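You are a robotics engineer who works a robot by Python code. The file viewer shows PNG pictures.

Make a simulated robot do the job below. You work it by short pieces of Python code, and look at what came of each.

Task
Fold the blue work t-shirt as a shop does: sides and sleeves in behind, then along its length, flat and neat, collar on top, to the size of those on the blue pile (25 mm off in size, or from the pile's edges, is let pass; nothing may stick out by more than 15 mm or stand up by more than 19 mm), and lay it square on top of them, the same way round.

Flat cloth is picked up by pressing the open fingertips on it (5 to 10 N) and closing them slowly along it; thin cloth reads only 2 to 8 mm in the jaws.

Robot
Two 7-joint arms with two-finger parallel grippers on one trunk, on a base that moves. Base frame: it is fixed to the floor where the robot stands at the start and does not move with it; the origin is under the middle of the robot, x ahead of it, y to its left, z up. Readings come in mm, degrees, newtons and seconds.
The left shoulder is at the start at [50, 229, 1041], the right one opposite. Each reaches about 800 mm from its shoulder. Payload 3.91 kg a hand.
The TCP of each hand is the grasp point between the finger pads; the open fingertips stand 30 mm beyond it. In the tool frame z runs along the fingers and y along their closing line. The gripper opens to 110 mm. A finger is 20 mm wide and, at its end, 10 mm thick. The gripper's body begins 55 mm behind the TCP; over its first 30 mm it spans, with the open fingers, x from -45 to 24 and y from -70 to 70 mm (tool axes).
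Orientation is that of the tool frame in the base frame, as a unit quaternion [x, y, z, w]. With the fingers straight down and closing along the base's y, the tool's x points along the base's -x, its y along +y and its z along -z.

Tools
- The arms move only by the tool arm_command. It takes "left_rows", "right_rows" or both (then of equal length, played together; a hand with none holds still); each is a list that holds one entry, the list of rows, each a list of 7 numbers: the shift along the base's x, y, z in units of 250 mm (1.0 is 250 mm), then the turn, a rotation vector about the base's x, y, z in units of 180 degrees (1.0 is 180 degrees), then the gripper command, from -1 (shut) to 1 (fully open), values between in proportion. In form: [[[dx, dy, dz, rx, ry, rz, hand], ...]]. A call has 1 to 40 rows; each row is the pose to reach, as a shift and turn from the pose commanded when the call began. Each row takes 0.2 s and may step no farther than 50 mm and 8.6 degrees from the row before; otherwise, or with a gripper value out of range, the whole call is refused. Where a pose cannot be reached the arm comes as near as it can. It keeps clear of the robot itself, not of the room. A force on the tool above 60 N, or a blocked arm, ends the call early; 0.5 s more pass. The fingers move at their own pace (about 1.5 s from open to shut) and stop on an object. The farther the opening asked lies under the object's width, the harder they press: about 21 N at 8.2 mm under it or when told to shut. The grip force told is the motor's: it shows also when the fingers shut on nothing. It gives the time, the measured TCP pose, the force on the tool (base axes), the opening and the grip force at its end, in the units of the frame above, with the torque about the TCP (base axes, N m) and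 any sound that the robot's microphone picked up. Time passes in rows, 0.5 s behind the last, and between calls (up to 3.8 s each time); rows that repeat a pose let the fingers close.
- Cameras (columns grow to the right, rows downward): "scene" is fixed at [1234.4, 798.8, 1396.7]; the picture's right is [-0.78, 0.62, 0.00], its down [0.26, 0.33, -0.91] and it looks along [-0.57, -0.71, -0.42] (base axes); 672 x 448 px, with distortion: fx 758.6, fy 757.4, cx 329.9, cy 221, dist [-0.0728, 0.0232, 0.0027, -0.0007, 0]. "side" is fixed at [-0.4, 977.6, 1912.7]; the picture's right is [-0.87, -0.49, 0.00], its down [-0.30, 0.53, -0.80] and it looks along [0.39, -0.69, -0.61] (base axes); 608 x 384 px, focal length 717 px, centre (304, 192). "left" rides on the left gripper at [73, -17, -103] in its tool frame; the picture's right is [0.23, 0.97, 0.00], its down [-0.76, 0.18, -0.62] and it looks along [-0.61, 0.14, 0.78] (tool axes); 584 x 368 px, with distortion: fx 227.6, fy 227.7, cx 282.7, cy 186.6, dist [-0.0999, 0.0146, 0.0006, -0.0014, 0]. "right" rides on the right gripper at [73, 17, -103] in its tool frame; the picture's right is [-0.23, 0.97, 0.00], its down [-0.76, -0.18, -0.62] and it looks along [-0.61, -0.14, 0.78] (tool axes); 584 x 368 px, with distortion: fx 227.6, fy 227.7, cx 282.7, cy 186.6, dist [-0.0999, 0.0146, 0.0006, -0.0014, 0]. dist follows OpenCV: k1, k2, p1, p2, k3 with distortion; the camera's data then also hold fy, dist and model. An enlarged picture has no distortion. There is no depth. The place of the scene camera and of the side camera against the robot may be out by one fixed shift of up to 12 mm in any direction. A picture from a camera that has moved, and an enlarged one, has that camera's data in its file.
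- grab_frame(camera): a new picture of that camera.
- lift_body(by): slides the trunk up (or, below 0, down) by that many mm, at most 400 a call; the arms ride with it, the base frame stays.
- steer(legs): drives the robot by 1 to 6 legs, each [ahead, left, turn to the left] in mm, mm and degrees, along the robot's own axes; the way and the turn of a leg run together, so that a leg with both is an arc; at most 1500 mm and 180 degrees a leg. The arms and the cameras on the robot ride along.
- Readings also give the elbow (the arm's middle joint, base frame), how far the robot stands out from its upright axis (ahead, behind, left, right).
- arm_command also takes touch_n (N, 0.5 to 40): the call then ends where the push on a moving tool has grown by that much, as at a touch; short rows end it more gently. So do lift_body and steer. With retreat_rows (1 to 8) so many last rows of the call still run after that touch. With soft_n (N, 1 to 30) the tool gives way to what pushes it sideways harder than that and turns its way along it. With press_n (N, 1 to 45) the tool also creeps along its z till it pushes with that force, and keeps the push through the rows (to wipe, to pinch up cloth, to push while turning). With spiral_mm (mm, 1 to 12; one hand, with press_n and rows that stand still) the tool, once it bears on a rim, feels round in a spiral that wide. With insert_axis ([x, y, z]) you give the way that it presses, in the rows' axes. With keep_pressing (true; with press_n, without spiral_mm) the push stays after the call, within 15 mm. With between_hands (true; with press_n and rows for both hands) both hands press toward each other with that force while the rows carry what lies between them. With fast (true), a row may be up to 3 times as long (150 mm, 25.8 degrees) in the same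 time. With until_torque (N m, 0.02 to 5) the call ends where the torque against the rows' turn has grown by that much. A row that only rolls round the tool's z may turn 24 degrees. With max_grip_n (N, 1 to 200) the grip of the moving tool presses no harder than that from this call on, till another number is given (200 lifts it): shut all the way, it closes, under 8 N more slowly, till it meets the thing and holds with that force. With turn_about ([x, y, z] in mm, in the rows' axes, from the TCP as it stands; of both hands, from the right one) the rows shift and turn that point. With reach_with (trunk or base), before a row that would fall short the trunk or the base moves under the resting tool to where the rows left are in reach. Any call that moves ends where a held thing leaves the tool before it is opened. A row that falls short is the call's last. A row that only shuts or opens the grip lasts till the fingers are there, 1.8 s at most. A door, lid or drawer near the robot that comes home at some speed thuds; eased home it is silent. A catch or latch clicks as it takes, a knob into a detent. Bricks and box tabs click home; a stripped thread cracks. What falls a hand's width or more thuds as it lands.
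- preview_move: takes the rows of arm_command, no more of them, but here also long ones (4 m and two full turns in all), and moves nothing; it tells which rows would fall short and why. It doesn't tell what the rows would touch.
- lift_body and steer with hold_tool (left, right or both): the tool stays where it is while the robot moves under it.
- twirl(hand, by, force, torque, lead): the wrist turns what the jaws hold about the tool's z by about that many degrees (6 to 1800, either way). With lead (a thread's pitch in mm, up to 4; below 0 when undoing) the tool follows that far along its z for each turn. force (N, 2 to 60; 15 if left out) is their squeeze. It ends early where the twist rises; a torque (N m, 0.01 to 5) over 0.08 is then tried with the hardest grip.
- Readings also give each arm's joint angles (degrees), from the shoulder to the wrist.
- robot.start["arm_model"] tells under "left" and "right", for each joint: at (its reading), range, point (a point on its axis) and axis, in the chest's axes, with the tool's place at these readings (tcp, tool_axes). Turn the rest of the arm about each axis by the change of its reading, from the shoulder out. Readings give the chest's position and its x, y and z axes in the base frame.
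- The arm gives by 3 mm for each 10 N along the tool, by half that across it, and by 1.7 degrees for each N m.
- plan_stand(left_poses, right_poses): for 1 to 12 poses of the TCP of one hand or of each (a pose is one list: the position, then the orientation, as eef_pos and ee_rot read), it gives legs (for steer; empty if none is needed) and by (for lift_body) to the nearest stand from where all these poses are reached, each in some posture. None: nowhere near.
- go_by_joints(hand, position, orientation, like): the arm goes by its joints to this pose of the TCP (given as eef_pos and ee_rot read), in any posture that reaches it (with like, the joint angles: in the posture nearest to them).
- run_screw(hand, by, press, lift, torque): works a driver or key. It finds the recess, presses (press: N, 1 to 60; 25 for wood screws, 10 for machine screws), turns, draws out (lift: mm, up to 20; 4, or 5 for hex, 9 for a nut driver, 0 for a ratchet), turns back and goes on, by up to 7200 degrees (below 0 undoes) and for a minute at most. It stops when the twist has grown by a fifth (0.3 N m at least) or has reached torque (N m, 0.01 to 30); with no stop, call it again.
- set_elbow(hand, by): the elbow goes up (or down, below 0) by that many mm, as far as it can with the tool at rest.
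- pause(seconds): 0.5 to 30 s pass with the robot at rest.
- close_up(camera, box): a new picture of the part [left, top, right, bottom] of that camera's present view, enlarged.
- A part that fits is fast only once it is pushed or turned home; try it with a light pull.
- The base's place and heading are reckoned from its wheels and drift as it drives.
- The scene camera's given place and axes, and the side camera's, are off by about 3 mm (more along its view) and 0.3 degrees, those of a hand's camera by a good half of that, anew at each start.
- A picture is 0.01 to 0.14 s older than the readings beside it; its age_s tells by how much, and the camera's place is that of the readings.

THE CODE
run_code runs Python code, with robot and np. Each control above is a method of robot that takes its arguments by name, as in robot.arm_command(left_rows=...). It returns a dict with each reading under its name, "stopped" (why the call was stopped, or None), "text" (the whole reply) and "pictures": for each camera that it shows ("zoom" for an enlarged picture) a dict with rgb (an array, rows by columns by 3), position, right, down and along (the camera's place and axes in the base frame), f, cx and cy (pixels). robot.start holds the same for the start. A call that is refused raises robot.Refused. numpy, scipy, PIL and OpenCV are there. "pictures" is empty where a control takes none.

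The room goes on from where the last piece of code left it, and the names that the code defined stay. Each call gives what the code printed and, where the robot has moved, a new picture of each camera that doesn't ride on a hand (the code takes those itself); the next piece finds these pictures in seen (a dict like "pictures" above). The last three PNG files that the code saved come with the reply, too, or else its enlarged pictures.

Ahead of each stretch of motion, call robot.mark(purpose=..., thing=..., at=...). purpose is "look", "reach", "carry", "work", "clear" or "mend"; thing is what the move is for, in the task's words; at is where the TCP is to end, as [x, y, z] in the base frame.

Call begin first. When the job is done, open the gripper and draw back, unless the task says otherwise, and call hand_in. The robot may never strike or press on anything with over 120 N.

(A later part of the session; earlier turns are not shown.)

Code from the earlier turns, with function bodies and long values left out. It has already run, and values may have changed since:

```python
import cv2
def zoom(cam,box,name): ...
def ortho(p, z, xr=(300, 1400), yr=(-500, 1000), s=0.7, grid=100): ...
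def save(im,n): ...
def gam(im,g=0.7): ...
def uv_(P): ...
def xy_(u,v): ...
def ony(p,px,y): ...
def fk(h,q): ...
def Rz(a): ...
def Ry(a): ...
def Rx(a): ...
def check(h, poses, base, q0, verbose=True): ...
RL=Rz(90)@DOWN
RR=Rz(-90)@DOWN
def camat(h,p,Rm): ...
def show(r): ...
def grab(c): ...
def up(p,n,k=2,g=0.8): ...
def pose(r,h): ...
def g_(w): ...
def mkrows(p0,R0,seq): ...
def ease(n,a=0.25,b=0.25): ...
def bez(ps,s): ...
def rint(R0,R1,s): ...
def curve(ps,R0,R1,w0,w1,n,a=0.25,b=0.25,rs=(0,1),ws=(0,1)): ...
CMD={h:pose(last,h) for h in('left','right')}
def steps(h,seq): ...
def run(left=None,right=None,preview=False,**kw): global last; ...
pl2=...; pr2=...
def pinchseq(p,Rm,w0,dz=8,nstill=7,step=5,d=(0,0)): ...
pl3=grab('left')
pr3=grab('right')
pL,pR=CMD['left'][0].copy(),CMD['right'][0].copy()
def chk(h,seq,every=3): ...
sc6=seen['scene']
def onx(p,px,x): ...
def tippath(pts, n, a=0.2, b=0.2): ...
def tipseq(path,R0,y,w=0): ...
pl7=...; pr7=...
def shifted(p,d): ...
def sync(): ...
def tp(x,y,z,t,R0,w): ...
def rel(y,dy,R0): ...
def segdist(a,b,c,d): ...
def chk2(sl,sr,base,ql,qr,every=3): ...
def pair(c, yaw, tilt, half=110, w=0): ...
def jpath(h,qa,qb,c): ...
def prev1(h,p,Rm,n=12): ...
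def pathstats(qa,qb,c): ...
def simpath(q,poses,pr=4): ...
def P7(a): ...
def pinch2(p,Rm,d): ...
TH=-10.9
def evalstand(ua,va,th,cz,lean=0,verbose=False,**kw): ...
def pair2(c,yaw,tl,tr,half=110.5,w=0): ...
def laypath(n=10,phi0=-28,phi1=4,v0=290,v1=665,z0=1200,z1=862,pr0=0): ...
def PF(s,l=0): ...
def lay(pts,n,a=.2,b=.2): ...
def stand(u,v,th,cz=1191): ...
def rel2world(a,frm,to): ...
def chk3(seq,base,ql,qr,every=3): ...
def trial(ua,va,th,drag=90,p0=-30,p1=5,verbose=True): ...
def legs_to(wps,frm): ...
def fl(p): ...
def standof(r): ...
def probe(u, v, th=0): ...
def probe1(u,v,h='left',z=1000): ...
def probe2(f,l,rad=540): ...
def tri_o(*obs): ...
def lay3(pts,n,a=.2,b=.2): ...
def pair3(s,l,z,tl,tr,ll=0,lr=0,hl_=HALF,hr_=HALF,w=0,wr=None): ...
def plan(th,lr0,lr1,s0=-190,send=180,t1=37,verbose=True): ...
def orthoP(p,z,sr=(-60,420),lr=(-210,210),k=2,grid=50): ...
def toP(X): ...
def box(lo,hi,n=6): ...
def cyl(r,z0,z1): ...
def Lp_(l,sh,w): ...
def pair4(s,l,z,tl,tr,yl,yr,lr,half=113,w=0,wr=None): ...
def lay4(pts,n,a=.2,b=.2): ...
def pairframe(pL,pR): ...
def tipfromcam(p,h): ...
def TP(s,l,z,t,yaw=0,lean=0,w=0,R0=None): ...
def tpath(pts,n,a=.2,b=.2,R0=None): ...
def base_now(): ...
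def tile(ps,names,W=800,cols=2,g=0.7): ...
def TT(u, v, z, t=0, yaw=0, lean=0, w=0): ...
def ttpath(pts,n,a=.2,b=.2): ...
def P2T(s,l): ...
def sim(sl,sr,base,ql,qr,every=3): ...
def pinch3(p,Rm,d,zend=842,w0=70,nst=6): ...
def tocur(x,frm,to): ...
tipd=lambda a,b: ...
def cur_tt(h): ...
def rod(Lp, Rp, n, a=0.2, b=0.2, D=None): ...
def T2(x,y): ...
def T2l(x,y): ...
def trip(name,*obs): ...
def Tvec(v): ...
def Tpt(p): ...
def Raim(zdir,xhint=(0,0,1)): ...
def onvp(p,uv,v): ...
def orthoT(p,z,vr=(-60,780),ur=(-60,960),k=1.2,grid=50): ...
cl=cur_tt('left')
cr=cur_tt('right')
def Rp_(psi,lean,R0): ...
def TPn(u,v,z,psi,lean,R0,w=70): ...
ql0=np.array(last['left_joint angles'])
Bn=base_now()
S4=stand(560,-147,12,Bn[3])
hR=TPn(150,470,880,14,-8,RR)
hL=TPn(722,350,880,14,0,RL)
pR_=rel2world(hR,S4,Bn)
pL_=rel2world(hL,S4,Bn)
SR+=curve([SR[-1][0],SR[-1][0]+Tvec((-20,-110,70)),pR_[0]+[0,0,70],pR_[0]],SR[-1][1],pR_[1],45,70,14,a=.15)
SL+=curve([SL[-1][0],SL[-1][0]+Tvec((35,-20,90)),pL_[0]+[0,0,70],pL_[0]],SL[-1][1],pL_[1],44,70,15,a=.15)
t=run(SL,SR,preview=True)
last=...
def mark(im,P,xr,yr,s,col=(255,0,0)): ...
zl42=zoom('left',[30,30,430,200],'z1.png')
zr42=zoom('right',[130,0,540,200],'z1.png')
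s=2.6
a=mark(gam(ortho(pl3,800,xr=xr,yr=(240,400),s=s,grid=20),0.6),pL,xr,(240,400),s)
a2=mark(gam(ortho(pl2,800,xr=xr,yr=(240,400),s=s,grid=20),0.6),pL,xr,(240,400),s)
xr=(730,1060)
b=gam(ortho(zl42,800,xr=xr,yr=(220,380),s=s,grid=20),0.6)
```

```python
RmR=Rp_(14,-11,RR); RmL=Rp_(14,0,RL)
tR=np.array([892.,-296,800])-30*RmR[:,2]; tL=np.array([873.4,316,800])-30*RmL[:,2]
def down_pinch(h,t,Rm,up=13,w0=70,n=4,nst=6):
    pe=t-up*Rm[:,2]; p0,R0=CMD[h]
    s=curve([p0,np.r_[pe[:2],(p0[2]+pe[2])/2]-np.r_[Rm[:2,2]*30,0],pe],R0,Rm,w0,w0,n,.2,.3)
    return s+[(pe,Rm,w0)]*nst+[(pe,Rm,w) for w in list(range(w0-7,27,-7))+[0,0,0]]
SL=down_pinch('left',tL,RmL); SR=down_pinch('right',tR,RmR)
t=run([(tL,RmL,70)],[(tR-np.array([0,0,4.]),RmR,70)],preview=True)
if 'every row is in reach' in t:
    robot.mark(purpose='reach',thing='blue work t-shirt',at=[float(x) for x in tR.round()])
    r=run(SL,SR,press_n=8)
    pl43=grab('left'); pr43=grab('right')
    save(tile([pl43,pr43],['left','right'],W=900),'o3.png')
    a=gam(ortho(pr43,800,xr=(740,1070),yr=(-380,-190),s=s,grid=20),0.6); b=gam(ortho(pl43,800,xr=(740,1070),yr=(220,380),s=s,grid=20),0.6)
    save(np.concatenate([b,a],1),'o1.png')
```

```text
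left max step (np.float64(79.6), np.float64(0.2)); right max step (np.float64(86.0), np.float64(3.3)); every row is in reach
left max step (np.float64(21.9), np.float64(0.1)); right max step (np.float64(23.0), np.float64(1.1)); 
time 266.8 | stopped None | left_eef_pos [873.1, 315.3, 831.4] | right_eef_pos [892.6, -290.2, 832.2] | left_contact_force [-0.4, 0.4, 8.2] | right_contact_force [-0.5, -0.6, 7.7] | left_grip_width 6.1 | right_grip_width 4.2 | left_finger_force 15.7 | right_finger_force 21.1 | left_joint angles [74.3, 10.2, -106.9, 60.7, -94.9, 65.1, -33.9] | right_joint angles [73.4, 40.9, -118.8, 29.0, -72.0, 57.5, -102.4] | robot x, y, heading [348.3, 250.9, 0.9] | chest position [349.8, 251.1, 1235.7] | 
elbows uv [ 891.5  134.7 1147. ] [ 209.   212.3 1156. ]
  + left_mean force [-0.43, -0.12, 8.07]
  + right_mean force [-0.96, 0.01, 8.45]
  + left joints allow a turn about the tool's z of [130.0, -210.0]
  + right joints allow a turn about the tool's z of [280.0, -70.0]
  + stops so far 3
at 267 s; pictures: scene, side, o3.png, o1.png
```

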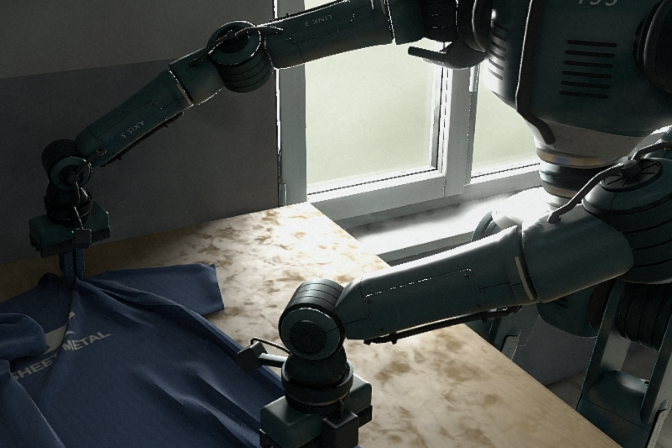

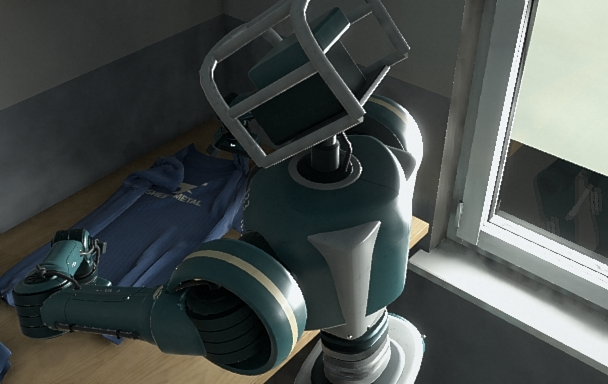

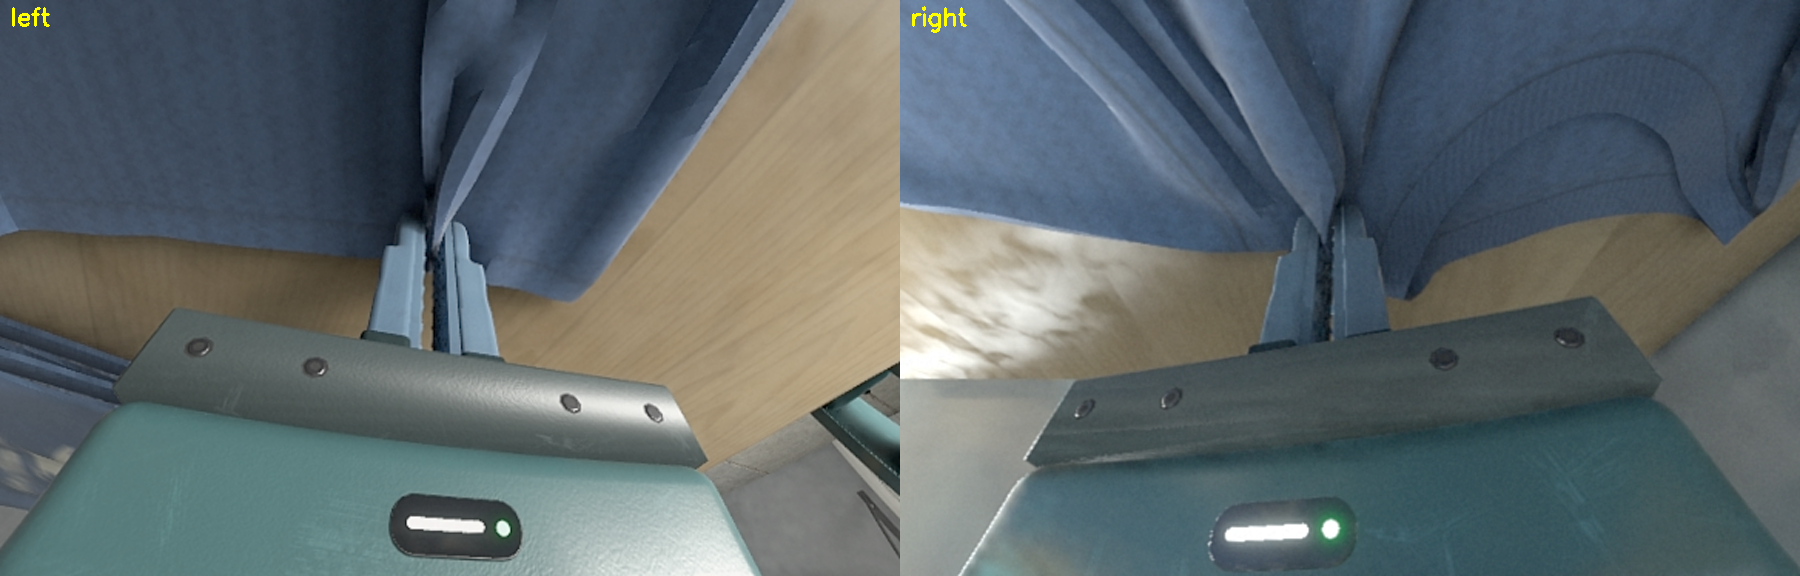

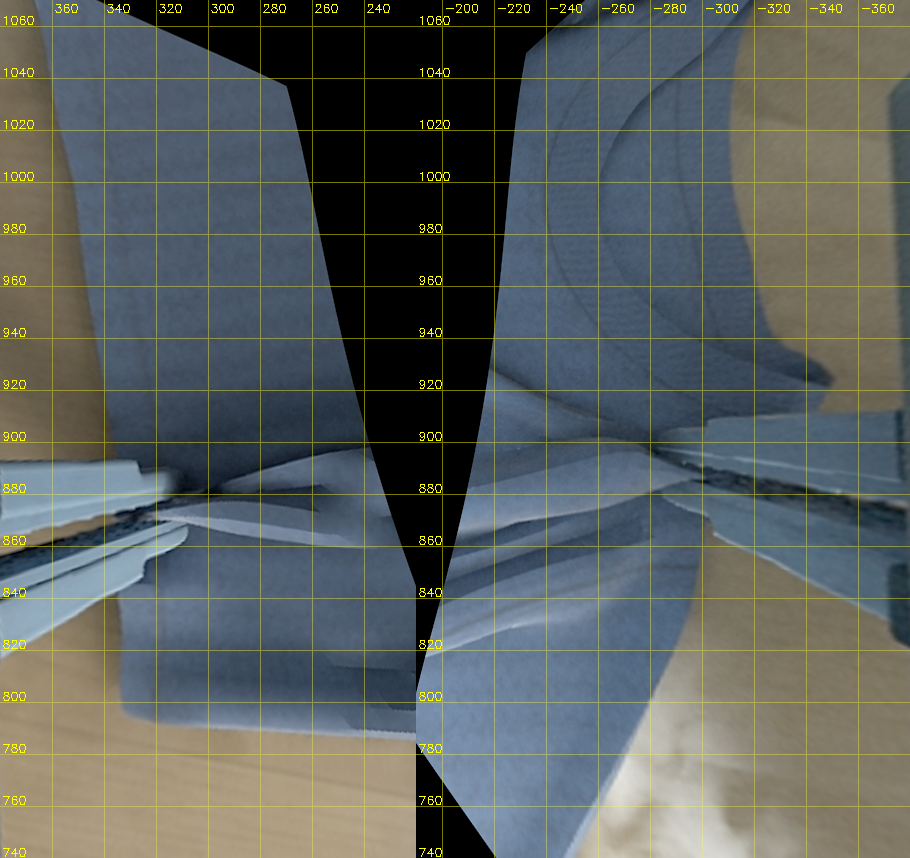

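```python
sync(); cl=cur_tt('left'); cr=cur_tt('right'); print(np.round(cl),np.round(cr), tipd((*CMD['left'],0),(*CMD['right'],0)))
for vR,vL,tt in[(165,165,38),(185,165,42),(205,165,42),(225,185,42)]:
    psi=np.degrees(np.arctan2(vR-vL,625))
    Lp=[cl,(cl[0]+8,cl[1]-8,900,2,13,0,0),(760,290,1130,15,8,0,0),(787,vL,1312,tt-8,psi,0,0)]
    Rp=[cr,(cr[0]+4,cr[1]-14,900,4,193,-11,0),(145,365,1130,20,188,-11,0),(163,vR,1305,tt,180+psi,-11,0)]
    print([np.linalg.norm(np.array(a[:3])-b[:3]).round() for a,b in zip(Lp,Rp)])
    SL,SR=rod(Lp,Rp,22,.25,.25)
    t=run(SL,SR,preview=True)
    if 'every row is in reach' in t: print(vR,vL,tt); break
sim(SL,SR,base_now(),last['left_joint angles'],last['right_joint angles'],5);
```

```text
[724. 351. 801.   1.  14.  -0.   0.] [127. 486. 803.   3. 194. -11.   0.] 611.5566996752821
[np.float64(612.0), np.float64(614.0), np.float64(620.0), np.float64(624.0)]
left max step (np.float64(36.5), np.float64(2.4)); right max step (np.float64(39.1), np.float64(3.1)); every row is in reach
165 165 38
 4 L [730. 343. 916.] [  84.   17. -105.   75.  -93.   71.  -29.] e0 el [ 928.  130. 1197.] | R [136. 472. 916.] [  91.   53. -124.   54.  -82.   62.  -89.] e0 el [ 154.  188. 1227.] gap 559
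 9 L [ 751.  306. 1092.] [102.  30. -97.  99. -89.  82. -23.] e0 el [ 989.   89. 1290.] | R [ 146.  400. 1091.] [ 121.   79. -120.   94. -100.   83.  -71.] e0 el [  68.   77. 1268.] gap 521
14 L [ 771.  240. 1237.] [117.  41. -87. 113. -81.  91. -23.] e0 el [1026.   26. 1350.] | R [ 157.  284. 1233.] [ 140.   95. -102.  120. -101.  109.  -63.] e0 el [  43.    6. 1226.] gap 506
19 L [ 786.  159. 1330.] [130.  49. -77. 120. -71.  99. -25.] e0 el [1045.  -32. 1380.] | R [ 168.  160. 1321.] [ 91. 108. -27. 130. -79. 114. -54.] e0 el [  38.  -78. 1253.] gap 496
21 L [ 787.  150. 1338.] [131.  49. -76. 121. -70. 100. -25.] e0 el [1046.  -38. 1382.] | R [ 169.  147. 1328.] [ 89. 109. -23. 130. -76. 114. -54.] e0 el [  40.  -89. 1255.] gap 495
at 267 s; pictures: scene, side
```

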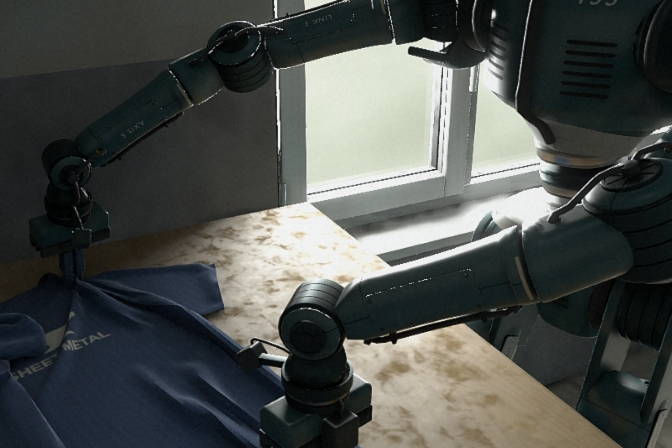

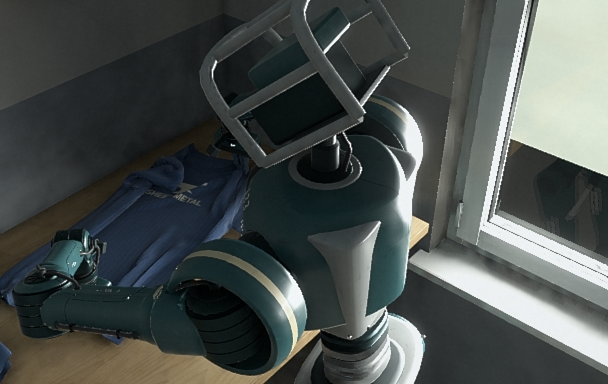

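```python
robot.mark(purpose='work',thing='blue work t-shirt',at=[float(x) for x in SR[-1][0].round()])
r=run(SL,SR)
pl44=grab('left'); pr44=grab('right'); sc44=grab('scene'); z44=zoom('side',[10,40,330,330],'z2.png')
save(tile([pl44,pr44],['left','right'],W=900),'o1.png')
save(gam(cv2.resize(sc44['rgb'],None,fx=2,fy=2,interpolation=cv2.INTER_CUBIC),0.5),'o2.png')
save(gam(cv2.resize(z44['rgb'],None,fx=2,fy=2,interpolation=cv2.INTER_CUBIC),0.6),'o3.png')
```

```text
left max step (np.float64(36.5), np.float64(2.4)); right max step (np.float64(39.1), np.float64(3.1)); 
time 271.8 | stopped None | left_eef_pos [688.8, 415.8, 1333.4] | right_eef_pos [567.6, -190.6, 1323.8] | left_contact_force [-0.4, -1.5, -1.5] | right_contact_force [-0.1, 1.0, -1.9] | left_grip_width 5.9 | right_grip_width 4.0 | left_finger_force 15.1 | right_finger_force 20.9 | left_joint angles [131.1, 49.6, -76.4, 121.4, -69.1, 99.6, -24.6] | right_joint angles [91.3, 110.0, -25.4, 131.3, -76.1, 114.3, -54.2] | robot x, y, heading [348.3, 250.9, 0.9] | chest position [351.4, 250.6, 1236.6] | 
elbows uv [1046.9  -36.7 1382.1] [  39.7  -90.2 1252. ]
  + left joints allow a turn about the tool's z of [150.0, -200.0]
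  + right joints allow a turn about the tool's z of [240.0, -110.0]
  + stops so far 3
at 273 s; pictures: scene, side, o1.png, o2.png, o3.png
```

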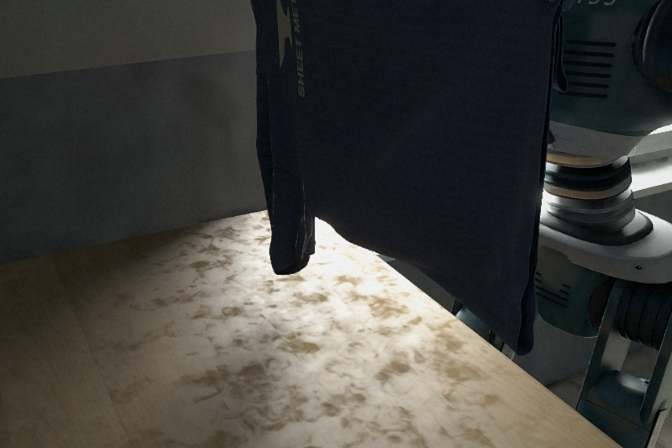

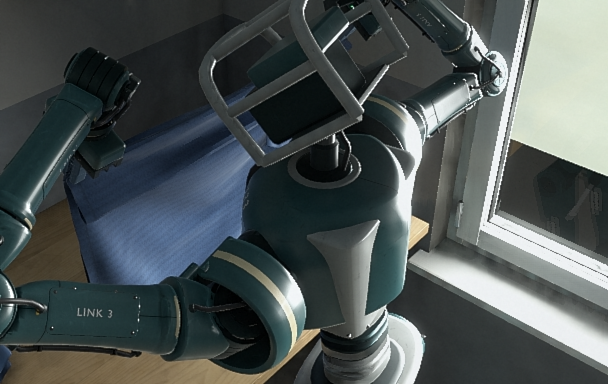

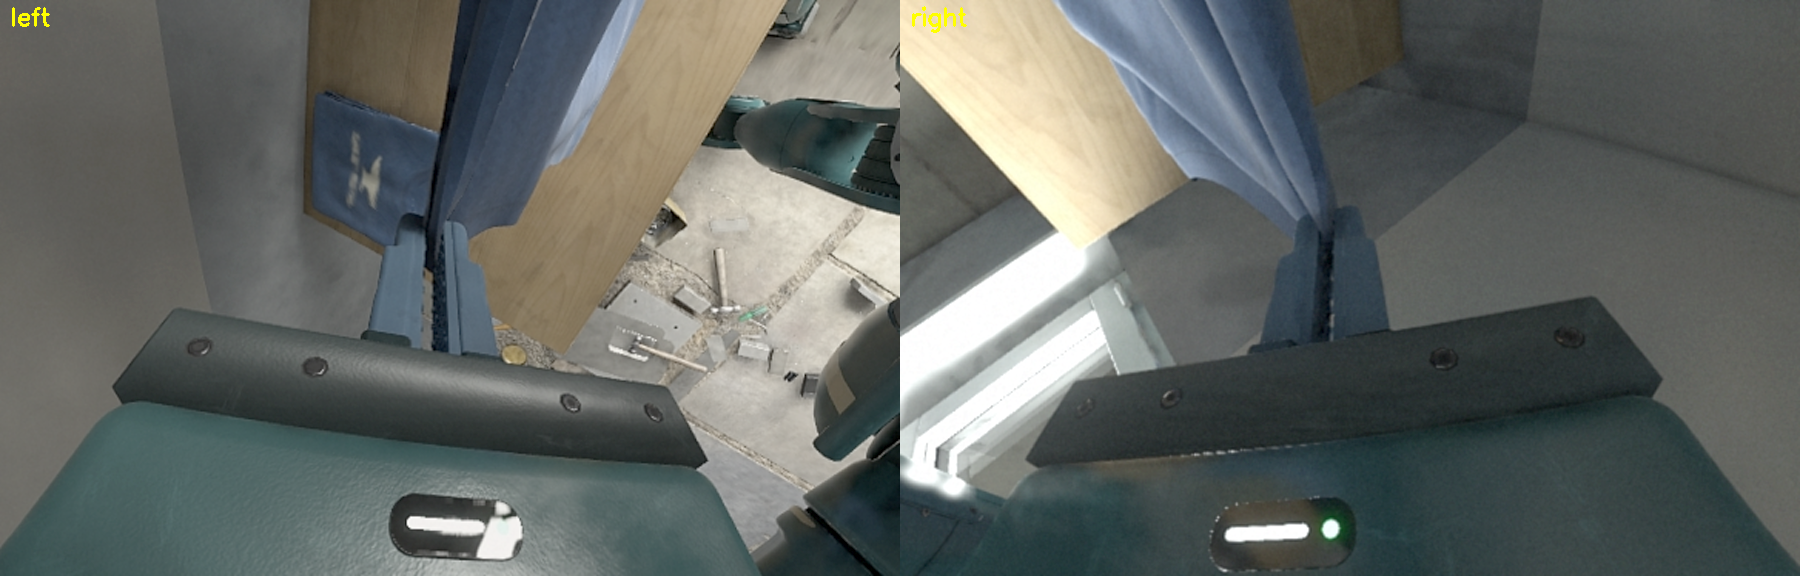

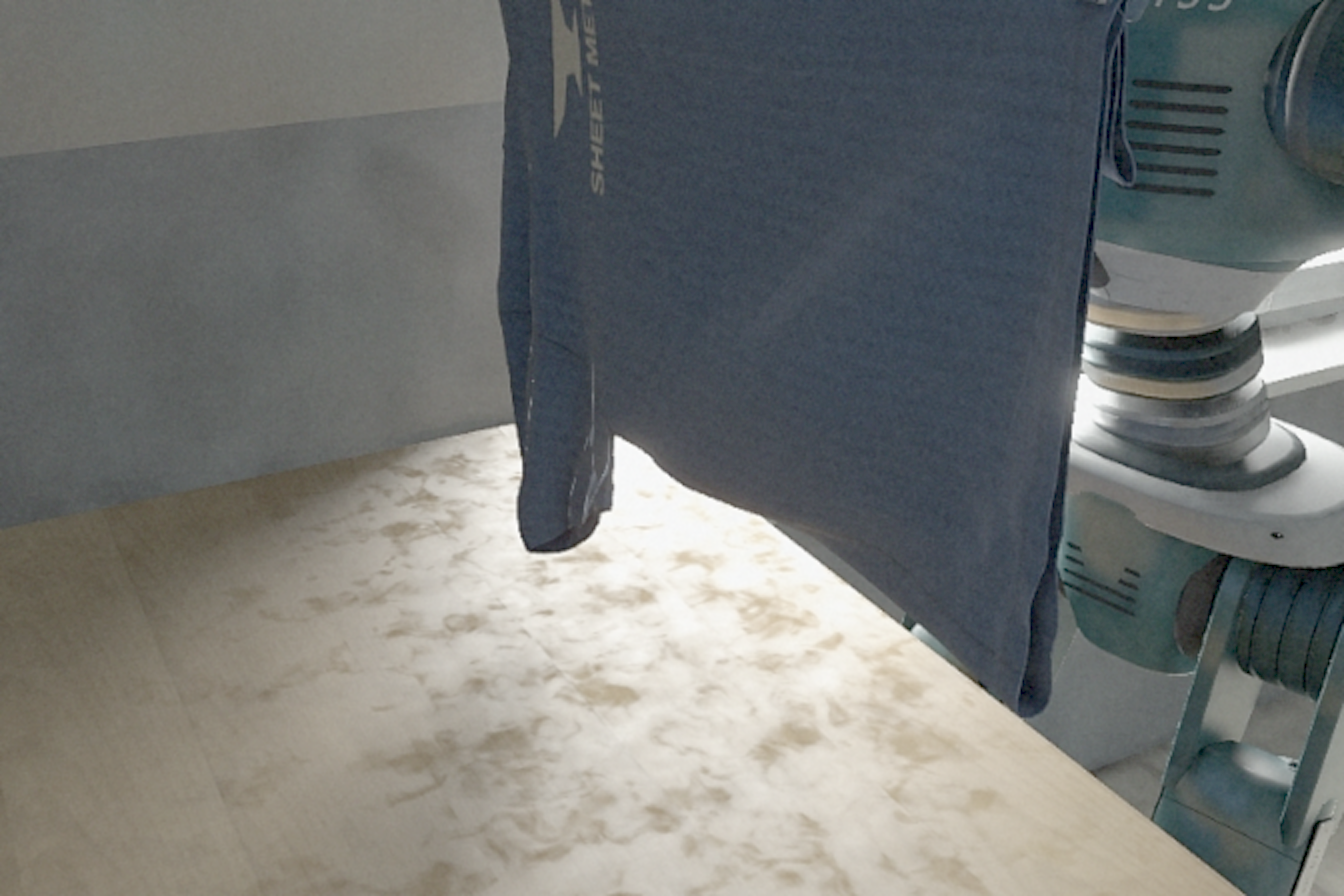

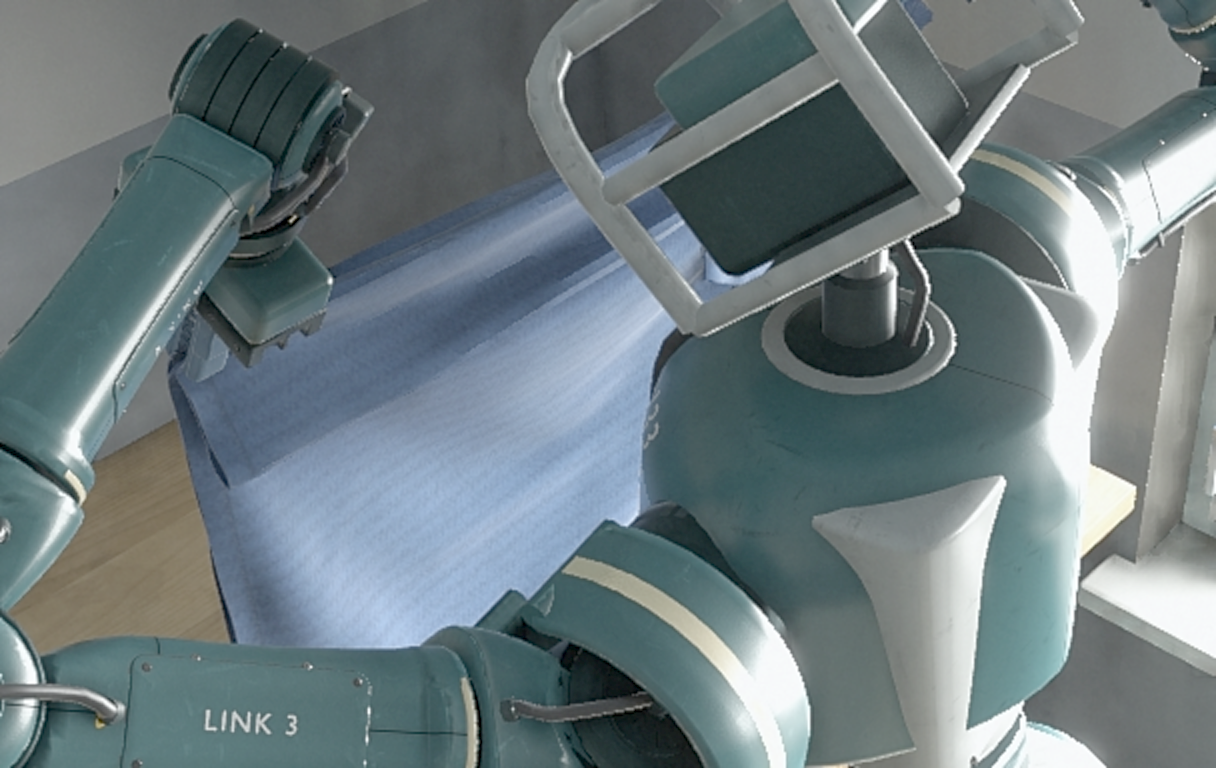

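```python
z45=zoom('scene',[200,100,400,300],'z1.png')
save(gam(cv2.resize(z45['rgb'],None,fx=2,fy=2,interpolation=cv2.INTER_CUBIC),0.45),'o1.png')
save(gam(cv2.resize(sc6['rgb'],None,fx=2,fy=2,interpolation=cv2.INTER_CUBIC),0.5),'o2.png')
z46=zoom('right',[100,0,330,160],'z1.png')
save(gam(cv2.resize(z46['rgb'],None,fx=2,fy=2,interpolation=cv2.INTER_CUBIC),0.8),'o3.png')
```

```text
at 274 s; pictures: o2.png, z1.png, o3.png
```

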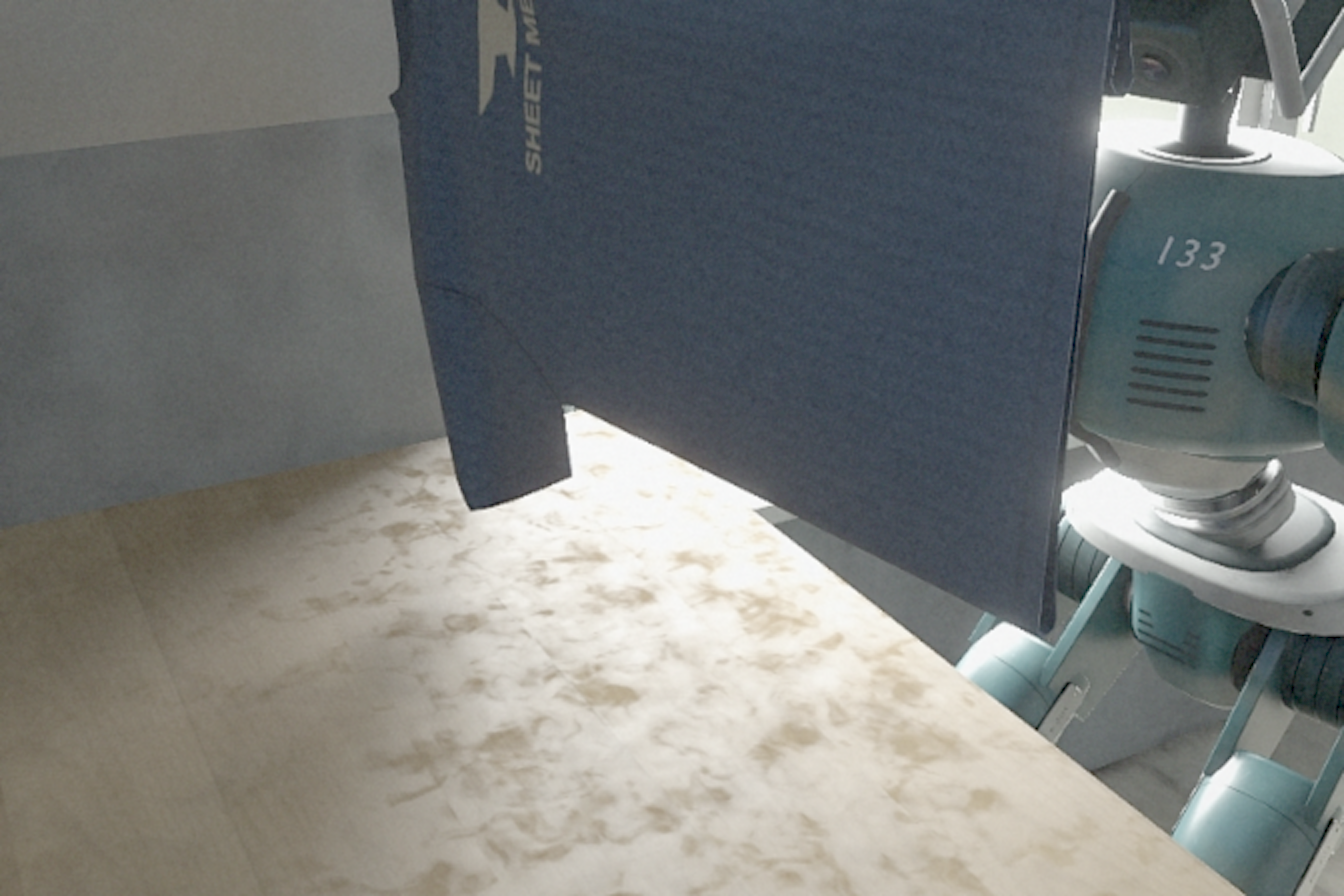

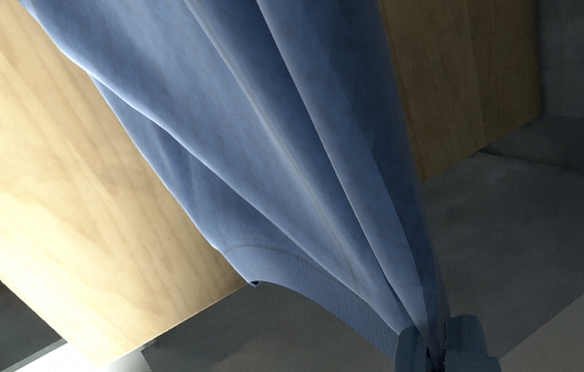

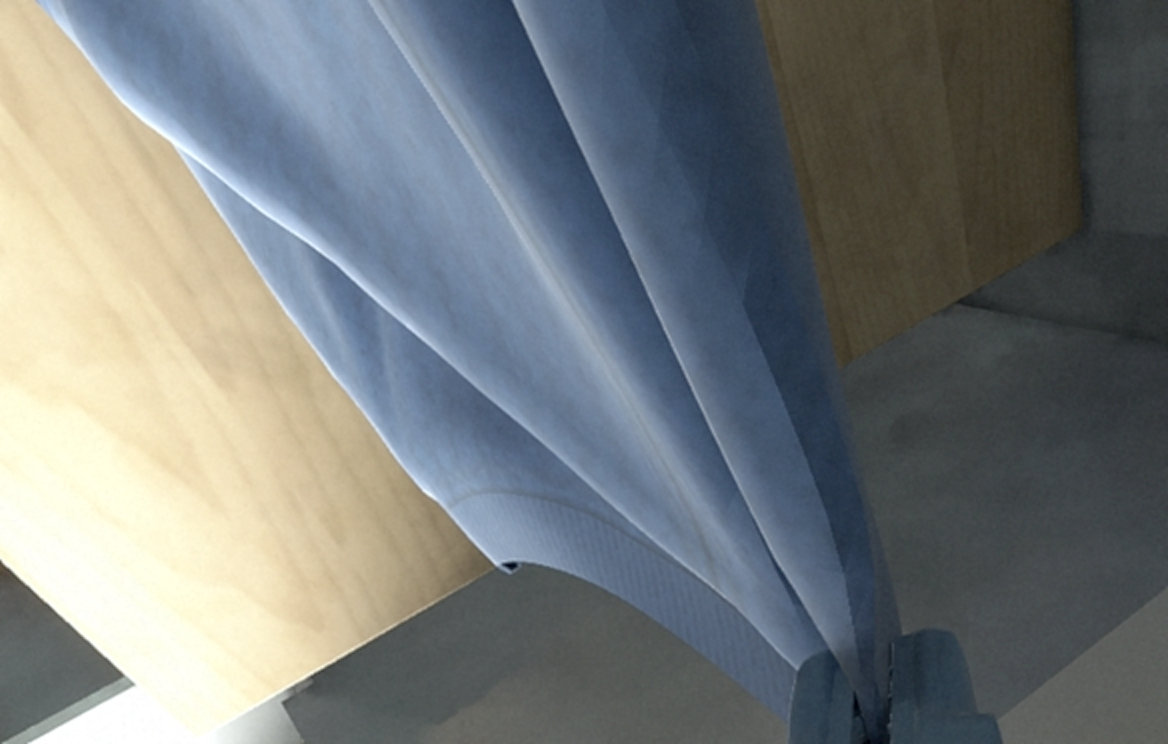

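```python
save(gam(cv2.resize(z45['rgb'],None,fx=2,fy=2,interpolation=cv2.INTER_CUBIC),0.45),'o1.png')
z47=robot.close_up(camera='scene',box=[240,150,360,290])['pictures']['zoom']
save(gam(cv2.resize(z47['rgb'],None,fx=2,fy=2,interpolation=cv2.INTER_CUBIC),0.45),'o2.png')
```

```text
at 274 s; pictures: o1.png, o2.png
```

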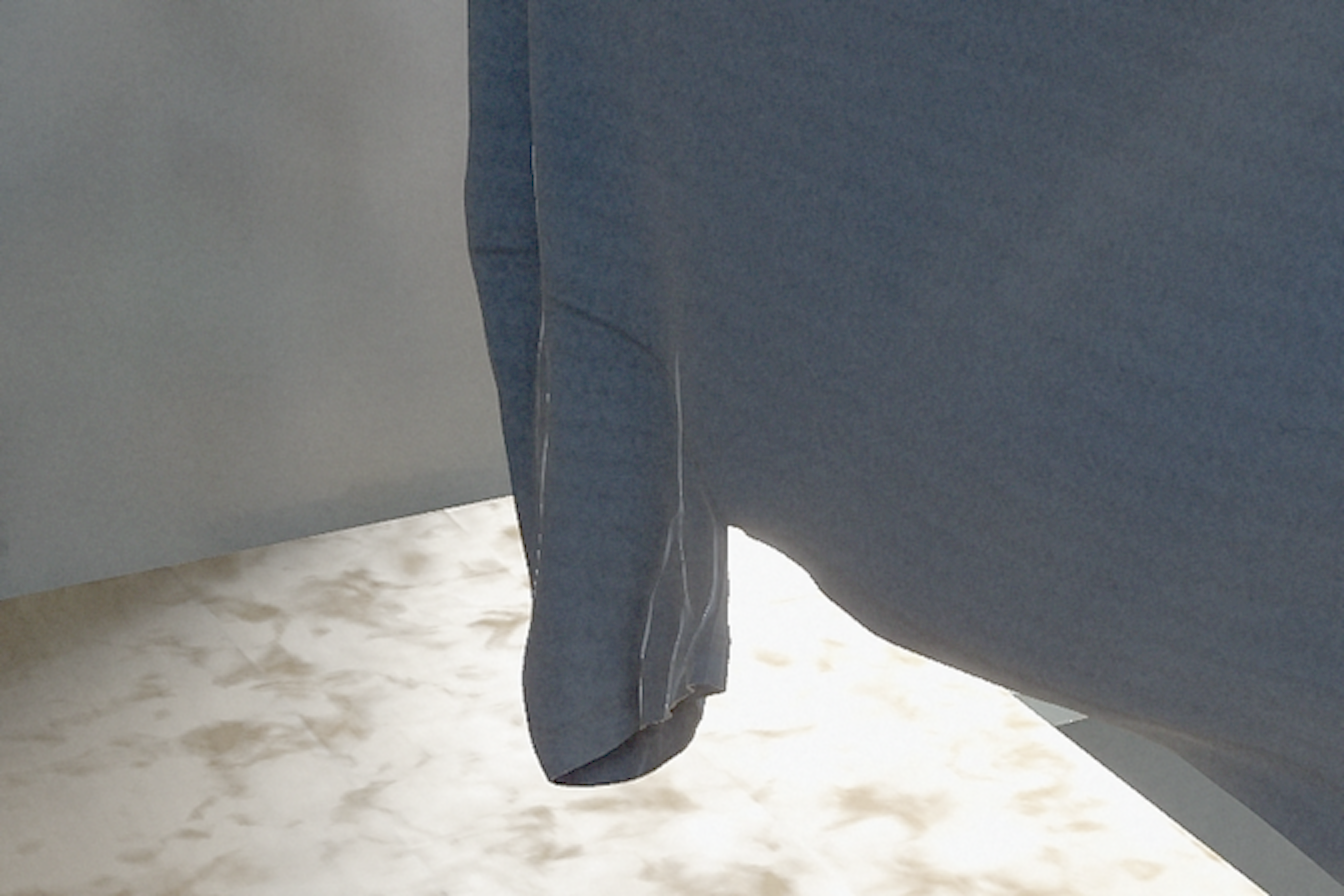

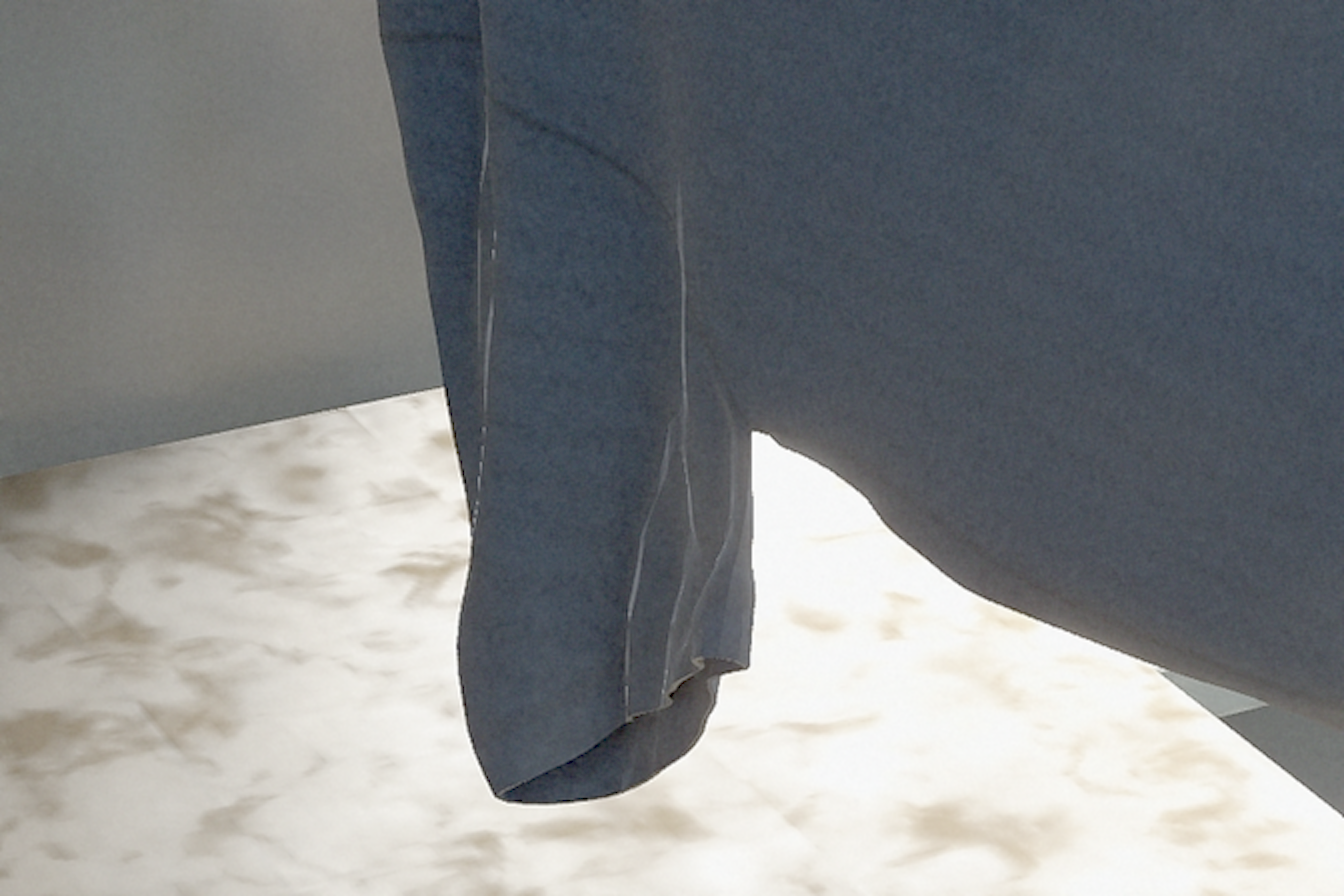

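```python
def cmd_tt(h): return cur_tt(h)
cl=cur_tt('left'); cr=cur_tt('right')
Lp=[cl,(788,190,1287,32,0,0,0),(788,405,1078,44,0,0,0),(788,445,1061,46,0,0,0),(788,510,1059,50,0,0,0)]
Rp=[cr,(163,190,1277,39,180,-11,0),(163,405,1064,46,180,-11,0),(163,445,1047,48,180,-11,0),(163,510,1045,50,180,-11,0)]
SL,SR=rod(Lp,Rp,26,.15,.2)
t=run(SL,SR,preview=True)
if 'every row is in reach' in t:
    robot.mark(purpose='work',thing='blue work t-shirt',at=[float(x) for x in SR[-1][0].round()])
    r=run(SL,SR)
    for h in('left','right'):
        p,Rm=pose(r,h); print(h,'tips',uv_(p+30*Rm[:,2]))
    sc48=grab('scene'); sd48=grab('side'); pl48=grab('left'); pr48=grab('right')
    save(gam(cv2.resize(sc48['rgb'],None,fx=2,fy=2,interpolation=cv2.INTER_CUBIC),0.5),'o1.png')
    save(gam(orthoT(sd48,802),0.7),'o2.png')
    save(tile([pl48,pr48,pl7,pr7],['left','right','left 1st','right 1st'],W=800),'o3.png')
```

```text
left max step (np.float64(21.3), np.float64(1.1)); right max step (np.float64(21.5), np.float64(1.0)); every row is in reach
left max step (np.float64(21.3), np.float64(1.1)); right max step (np.float64(21.5), np.float64(1.0)); 
time 279.8 | stopped None | left_eef_pos [1020.0, 353.8, 1073.2] | right_eef_pos [902.0, -255.6, 1059.7] | left_contact_force [-0.8, -1.4, -1.0] | right_contact_force [-0.4, 0.8, -1.5] | left_grip_width 5.7 | right_grip_width 4.0 | left_finger_force 14.7 | right_finger_force 21.3 | left_joint angles [91.2, 26.5, -99.0, 80.2, -129.1, 49.2, -29.6] | right_joint angles [65.2, 79.4, -71.7, 99.0, -138.6, 52.5, -37.1] | robot x, y, heading [348.3, 250.9, 0.9] | chest position [351.2, 250.7, 1236.1] | 
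elbows uv [ 972.   108.1 1239.1] [  67.    77.8 1210. ]
  + left joints allow a turn about the tool's z of [170.0, -240.0]
  + right joints allow a turn about the tool's z of [210.0, -140.0]
  + stops so far 3
left tips [ 789.2  510.3 1053.6]
right tips [ 163.   509.5 1040.7]
at 281 s; pictures: scene, side, o1.png, o2.png, o3.png
```

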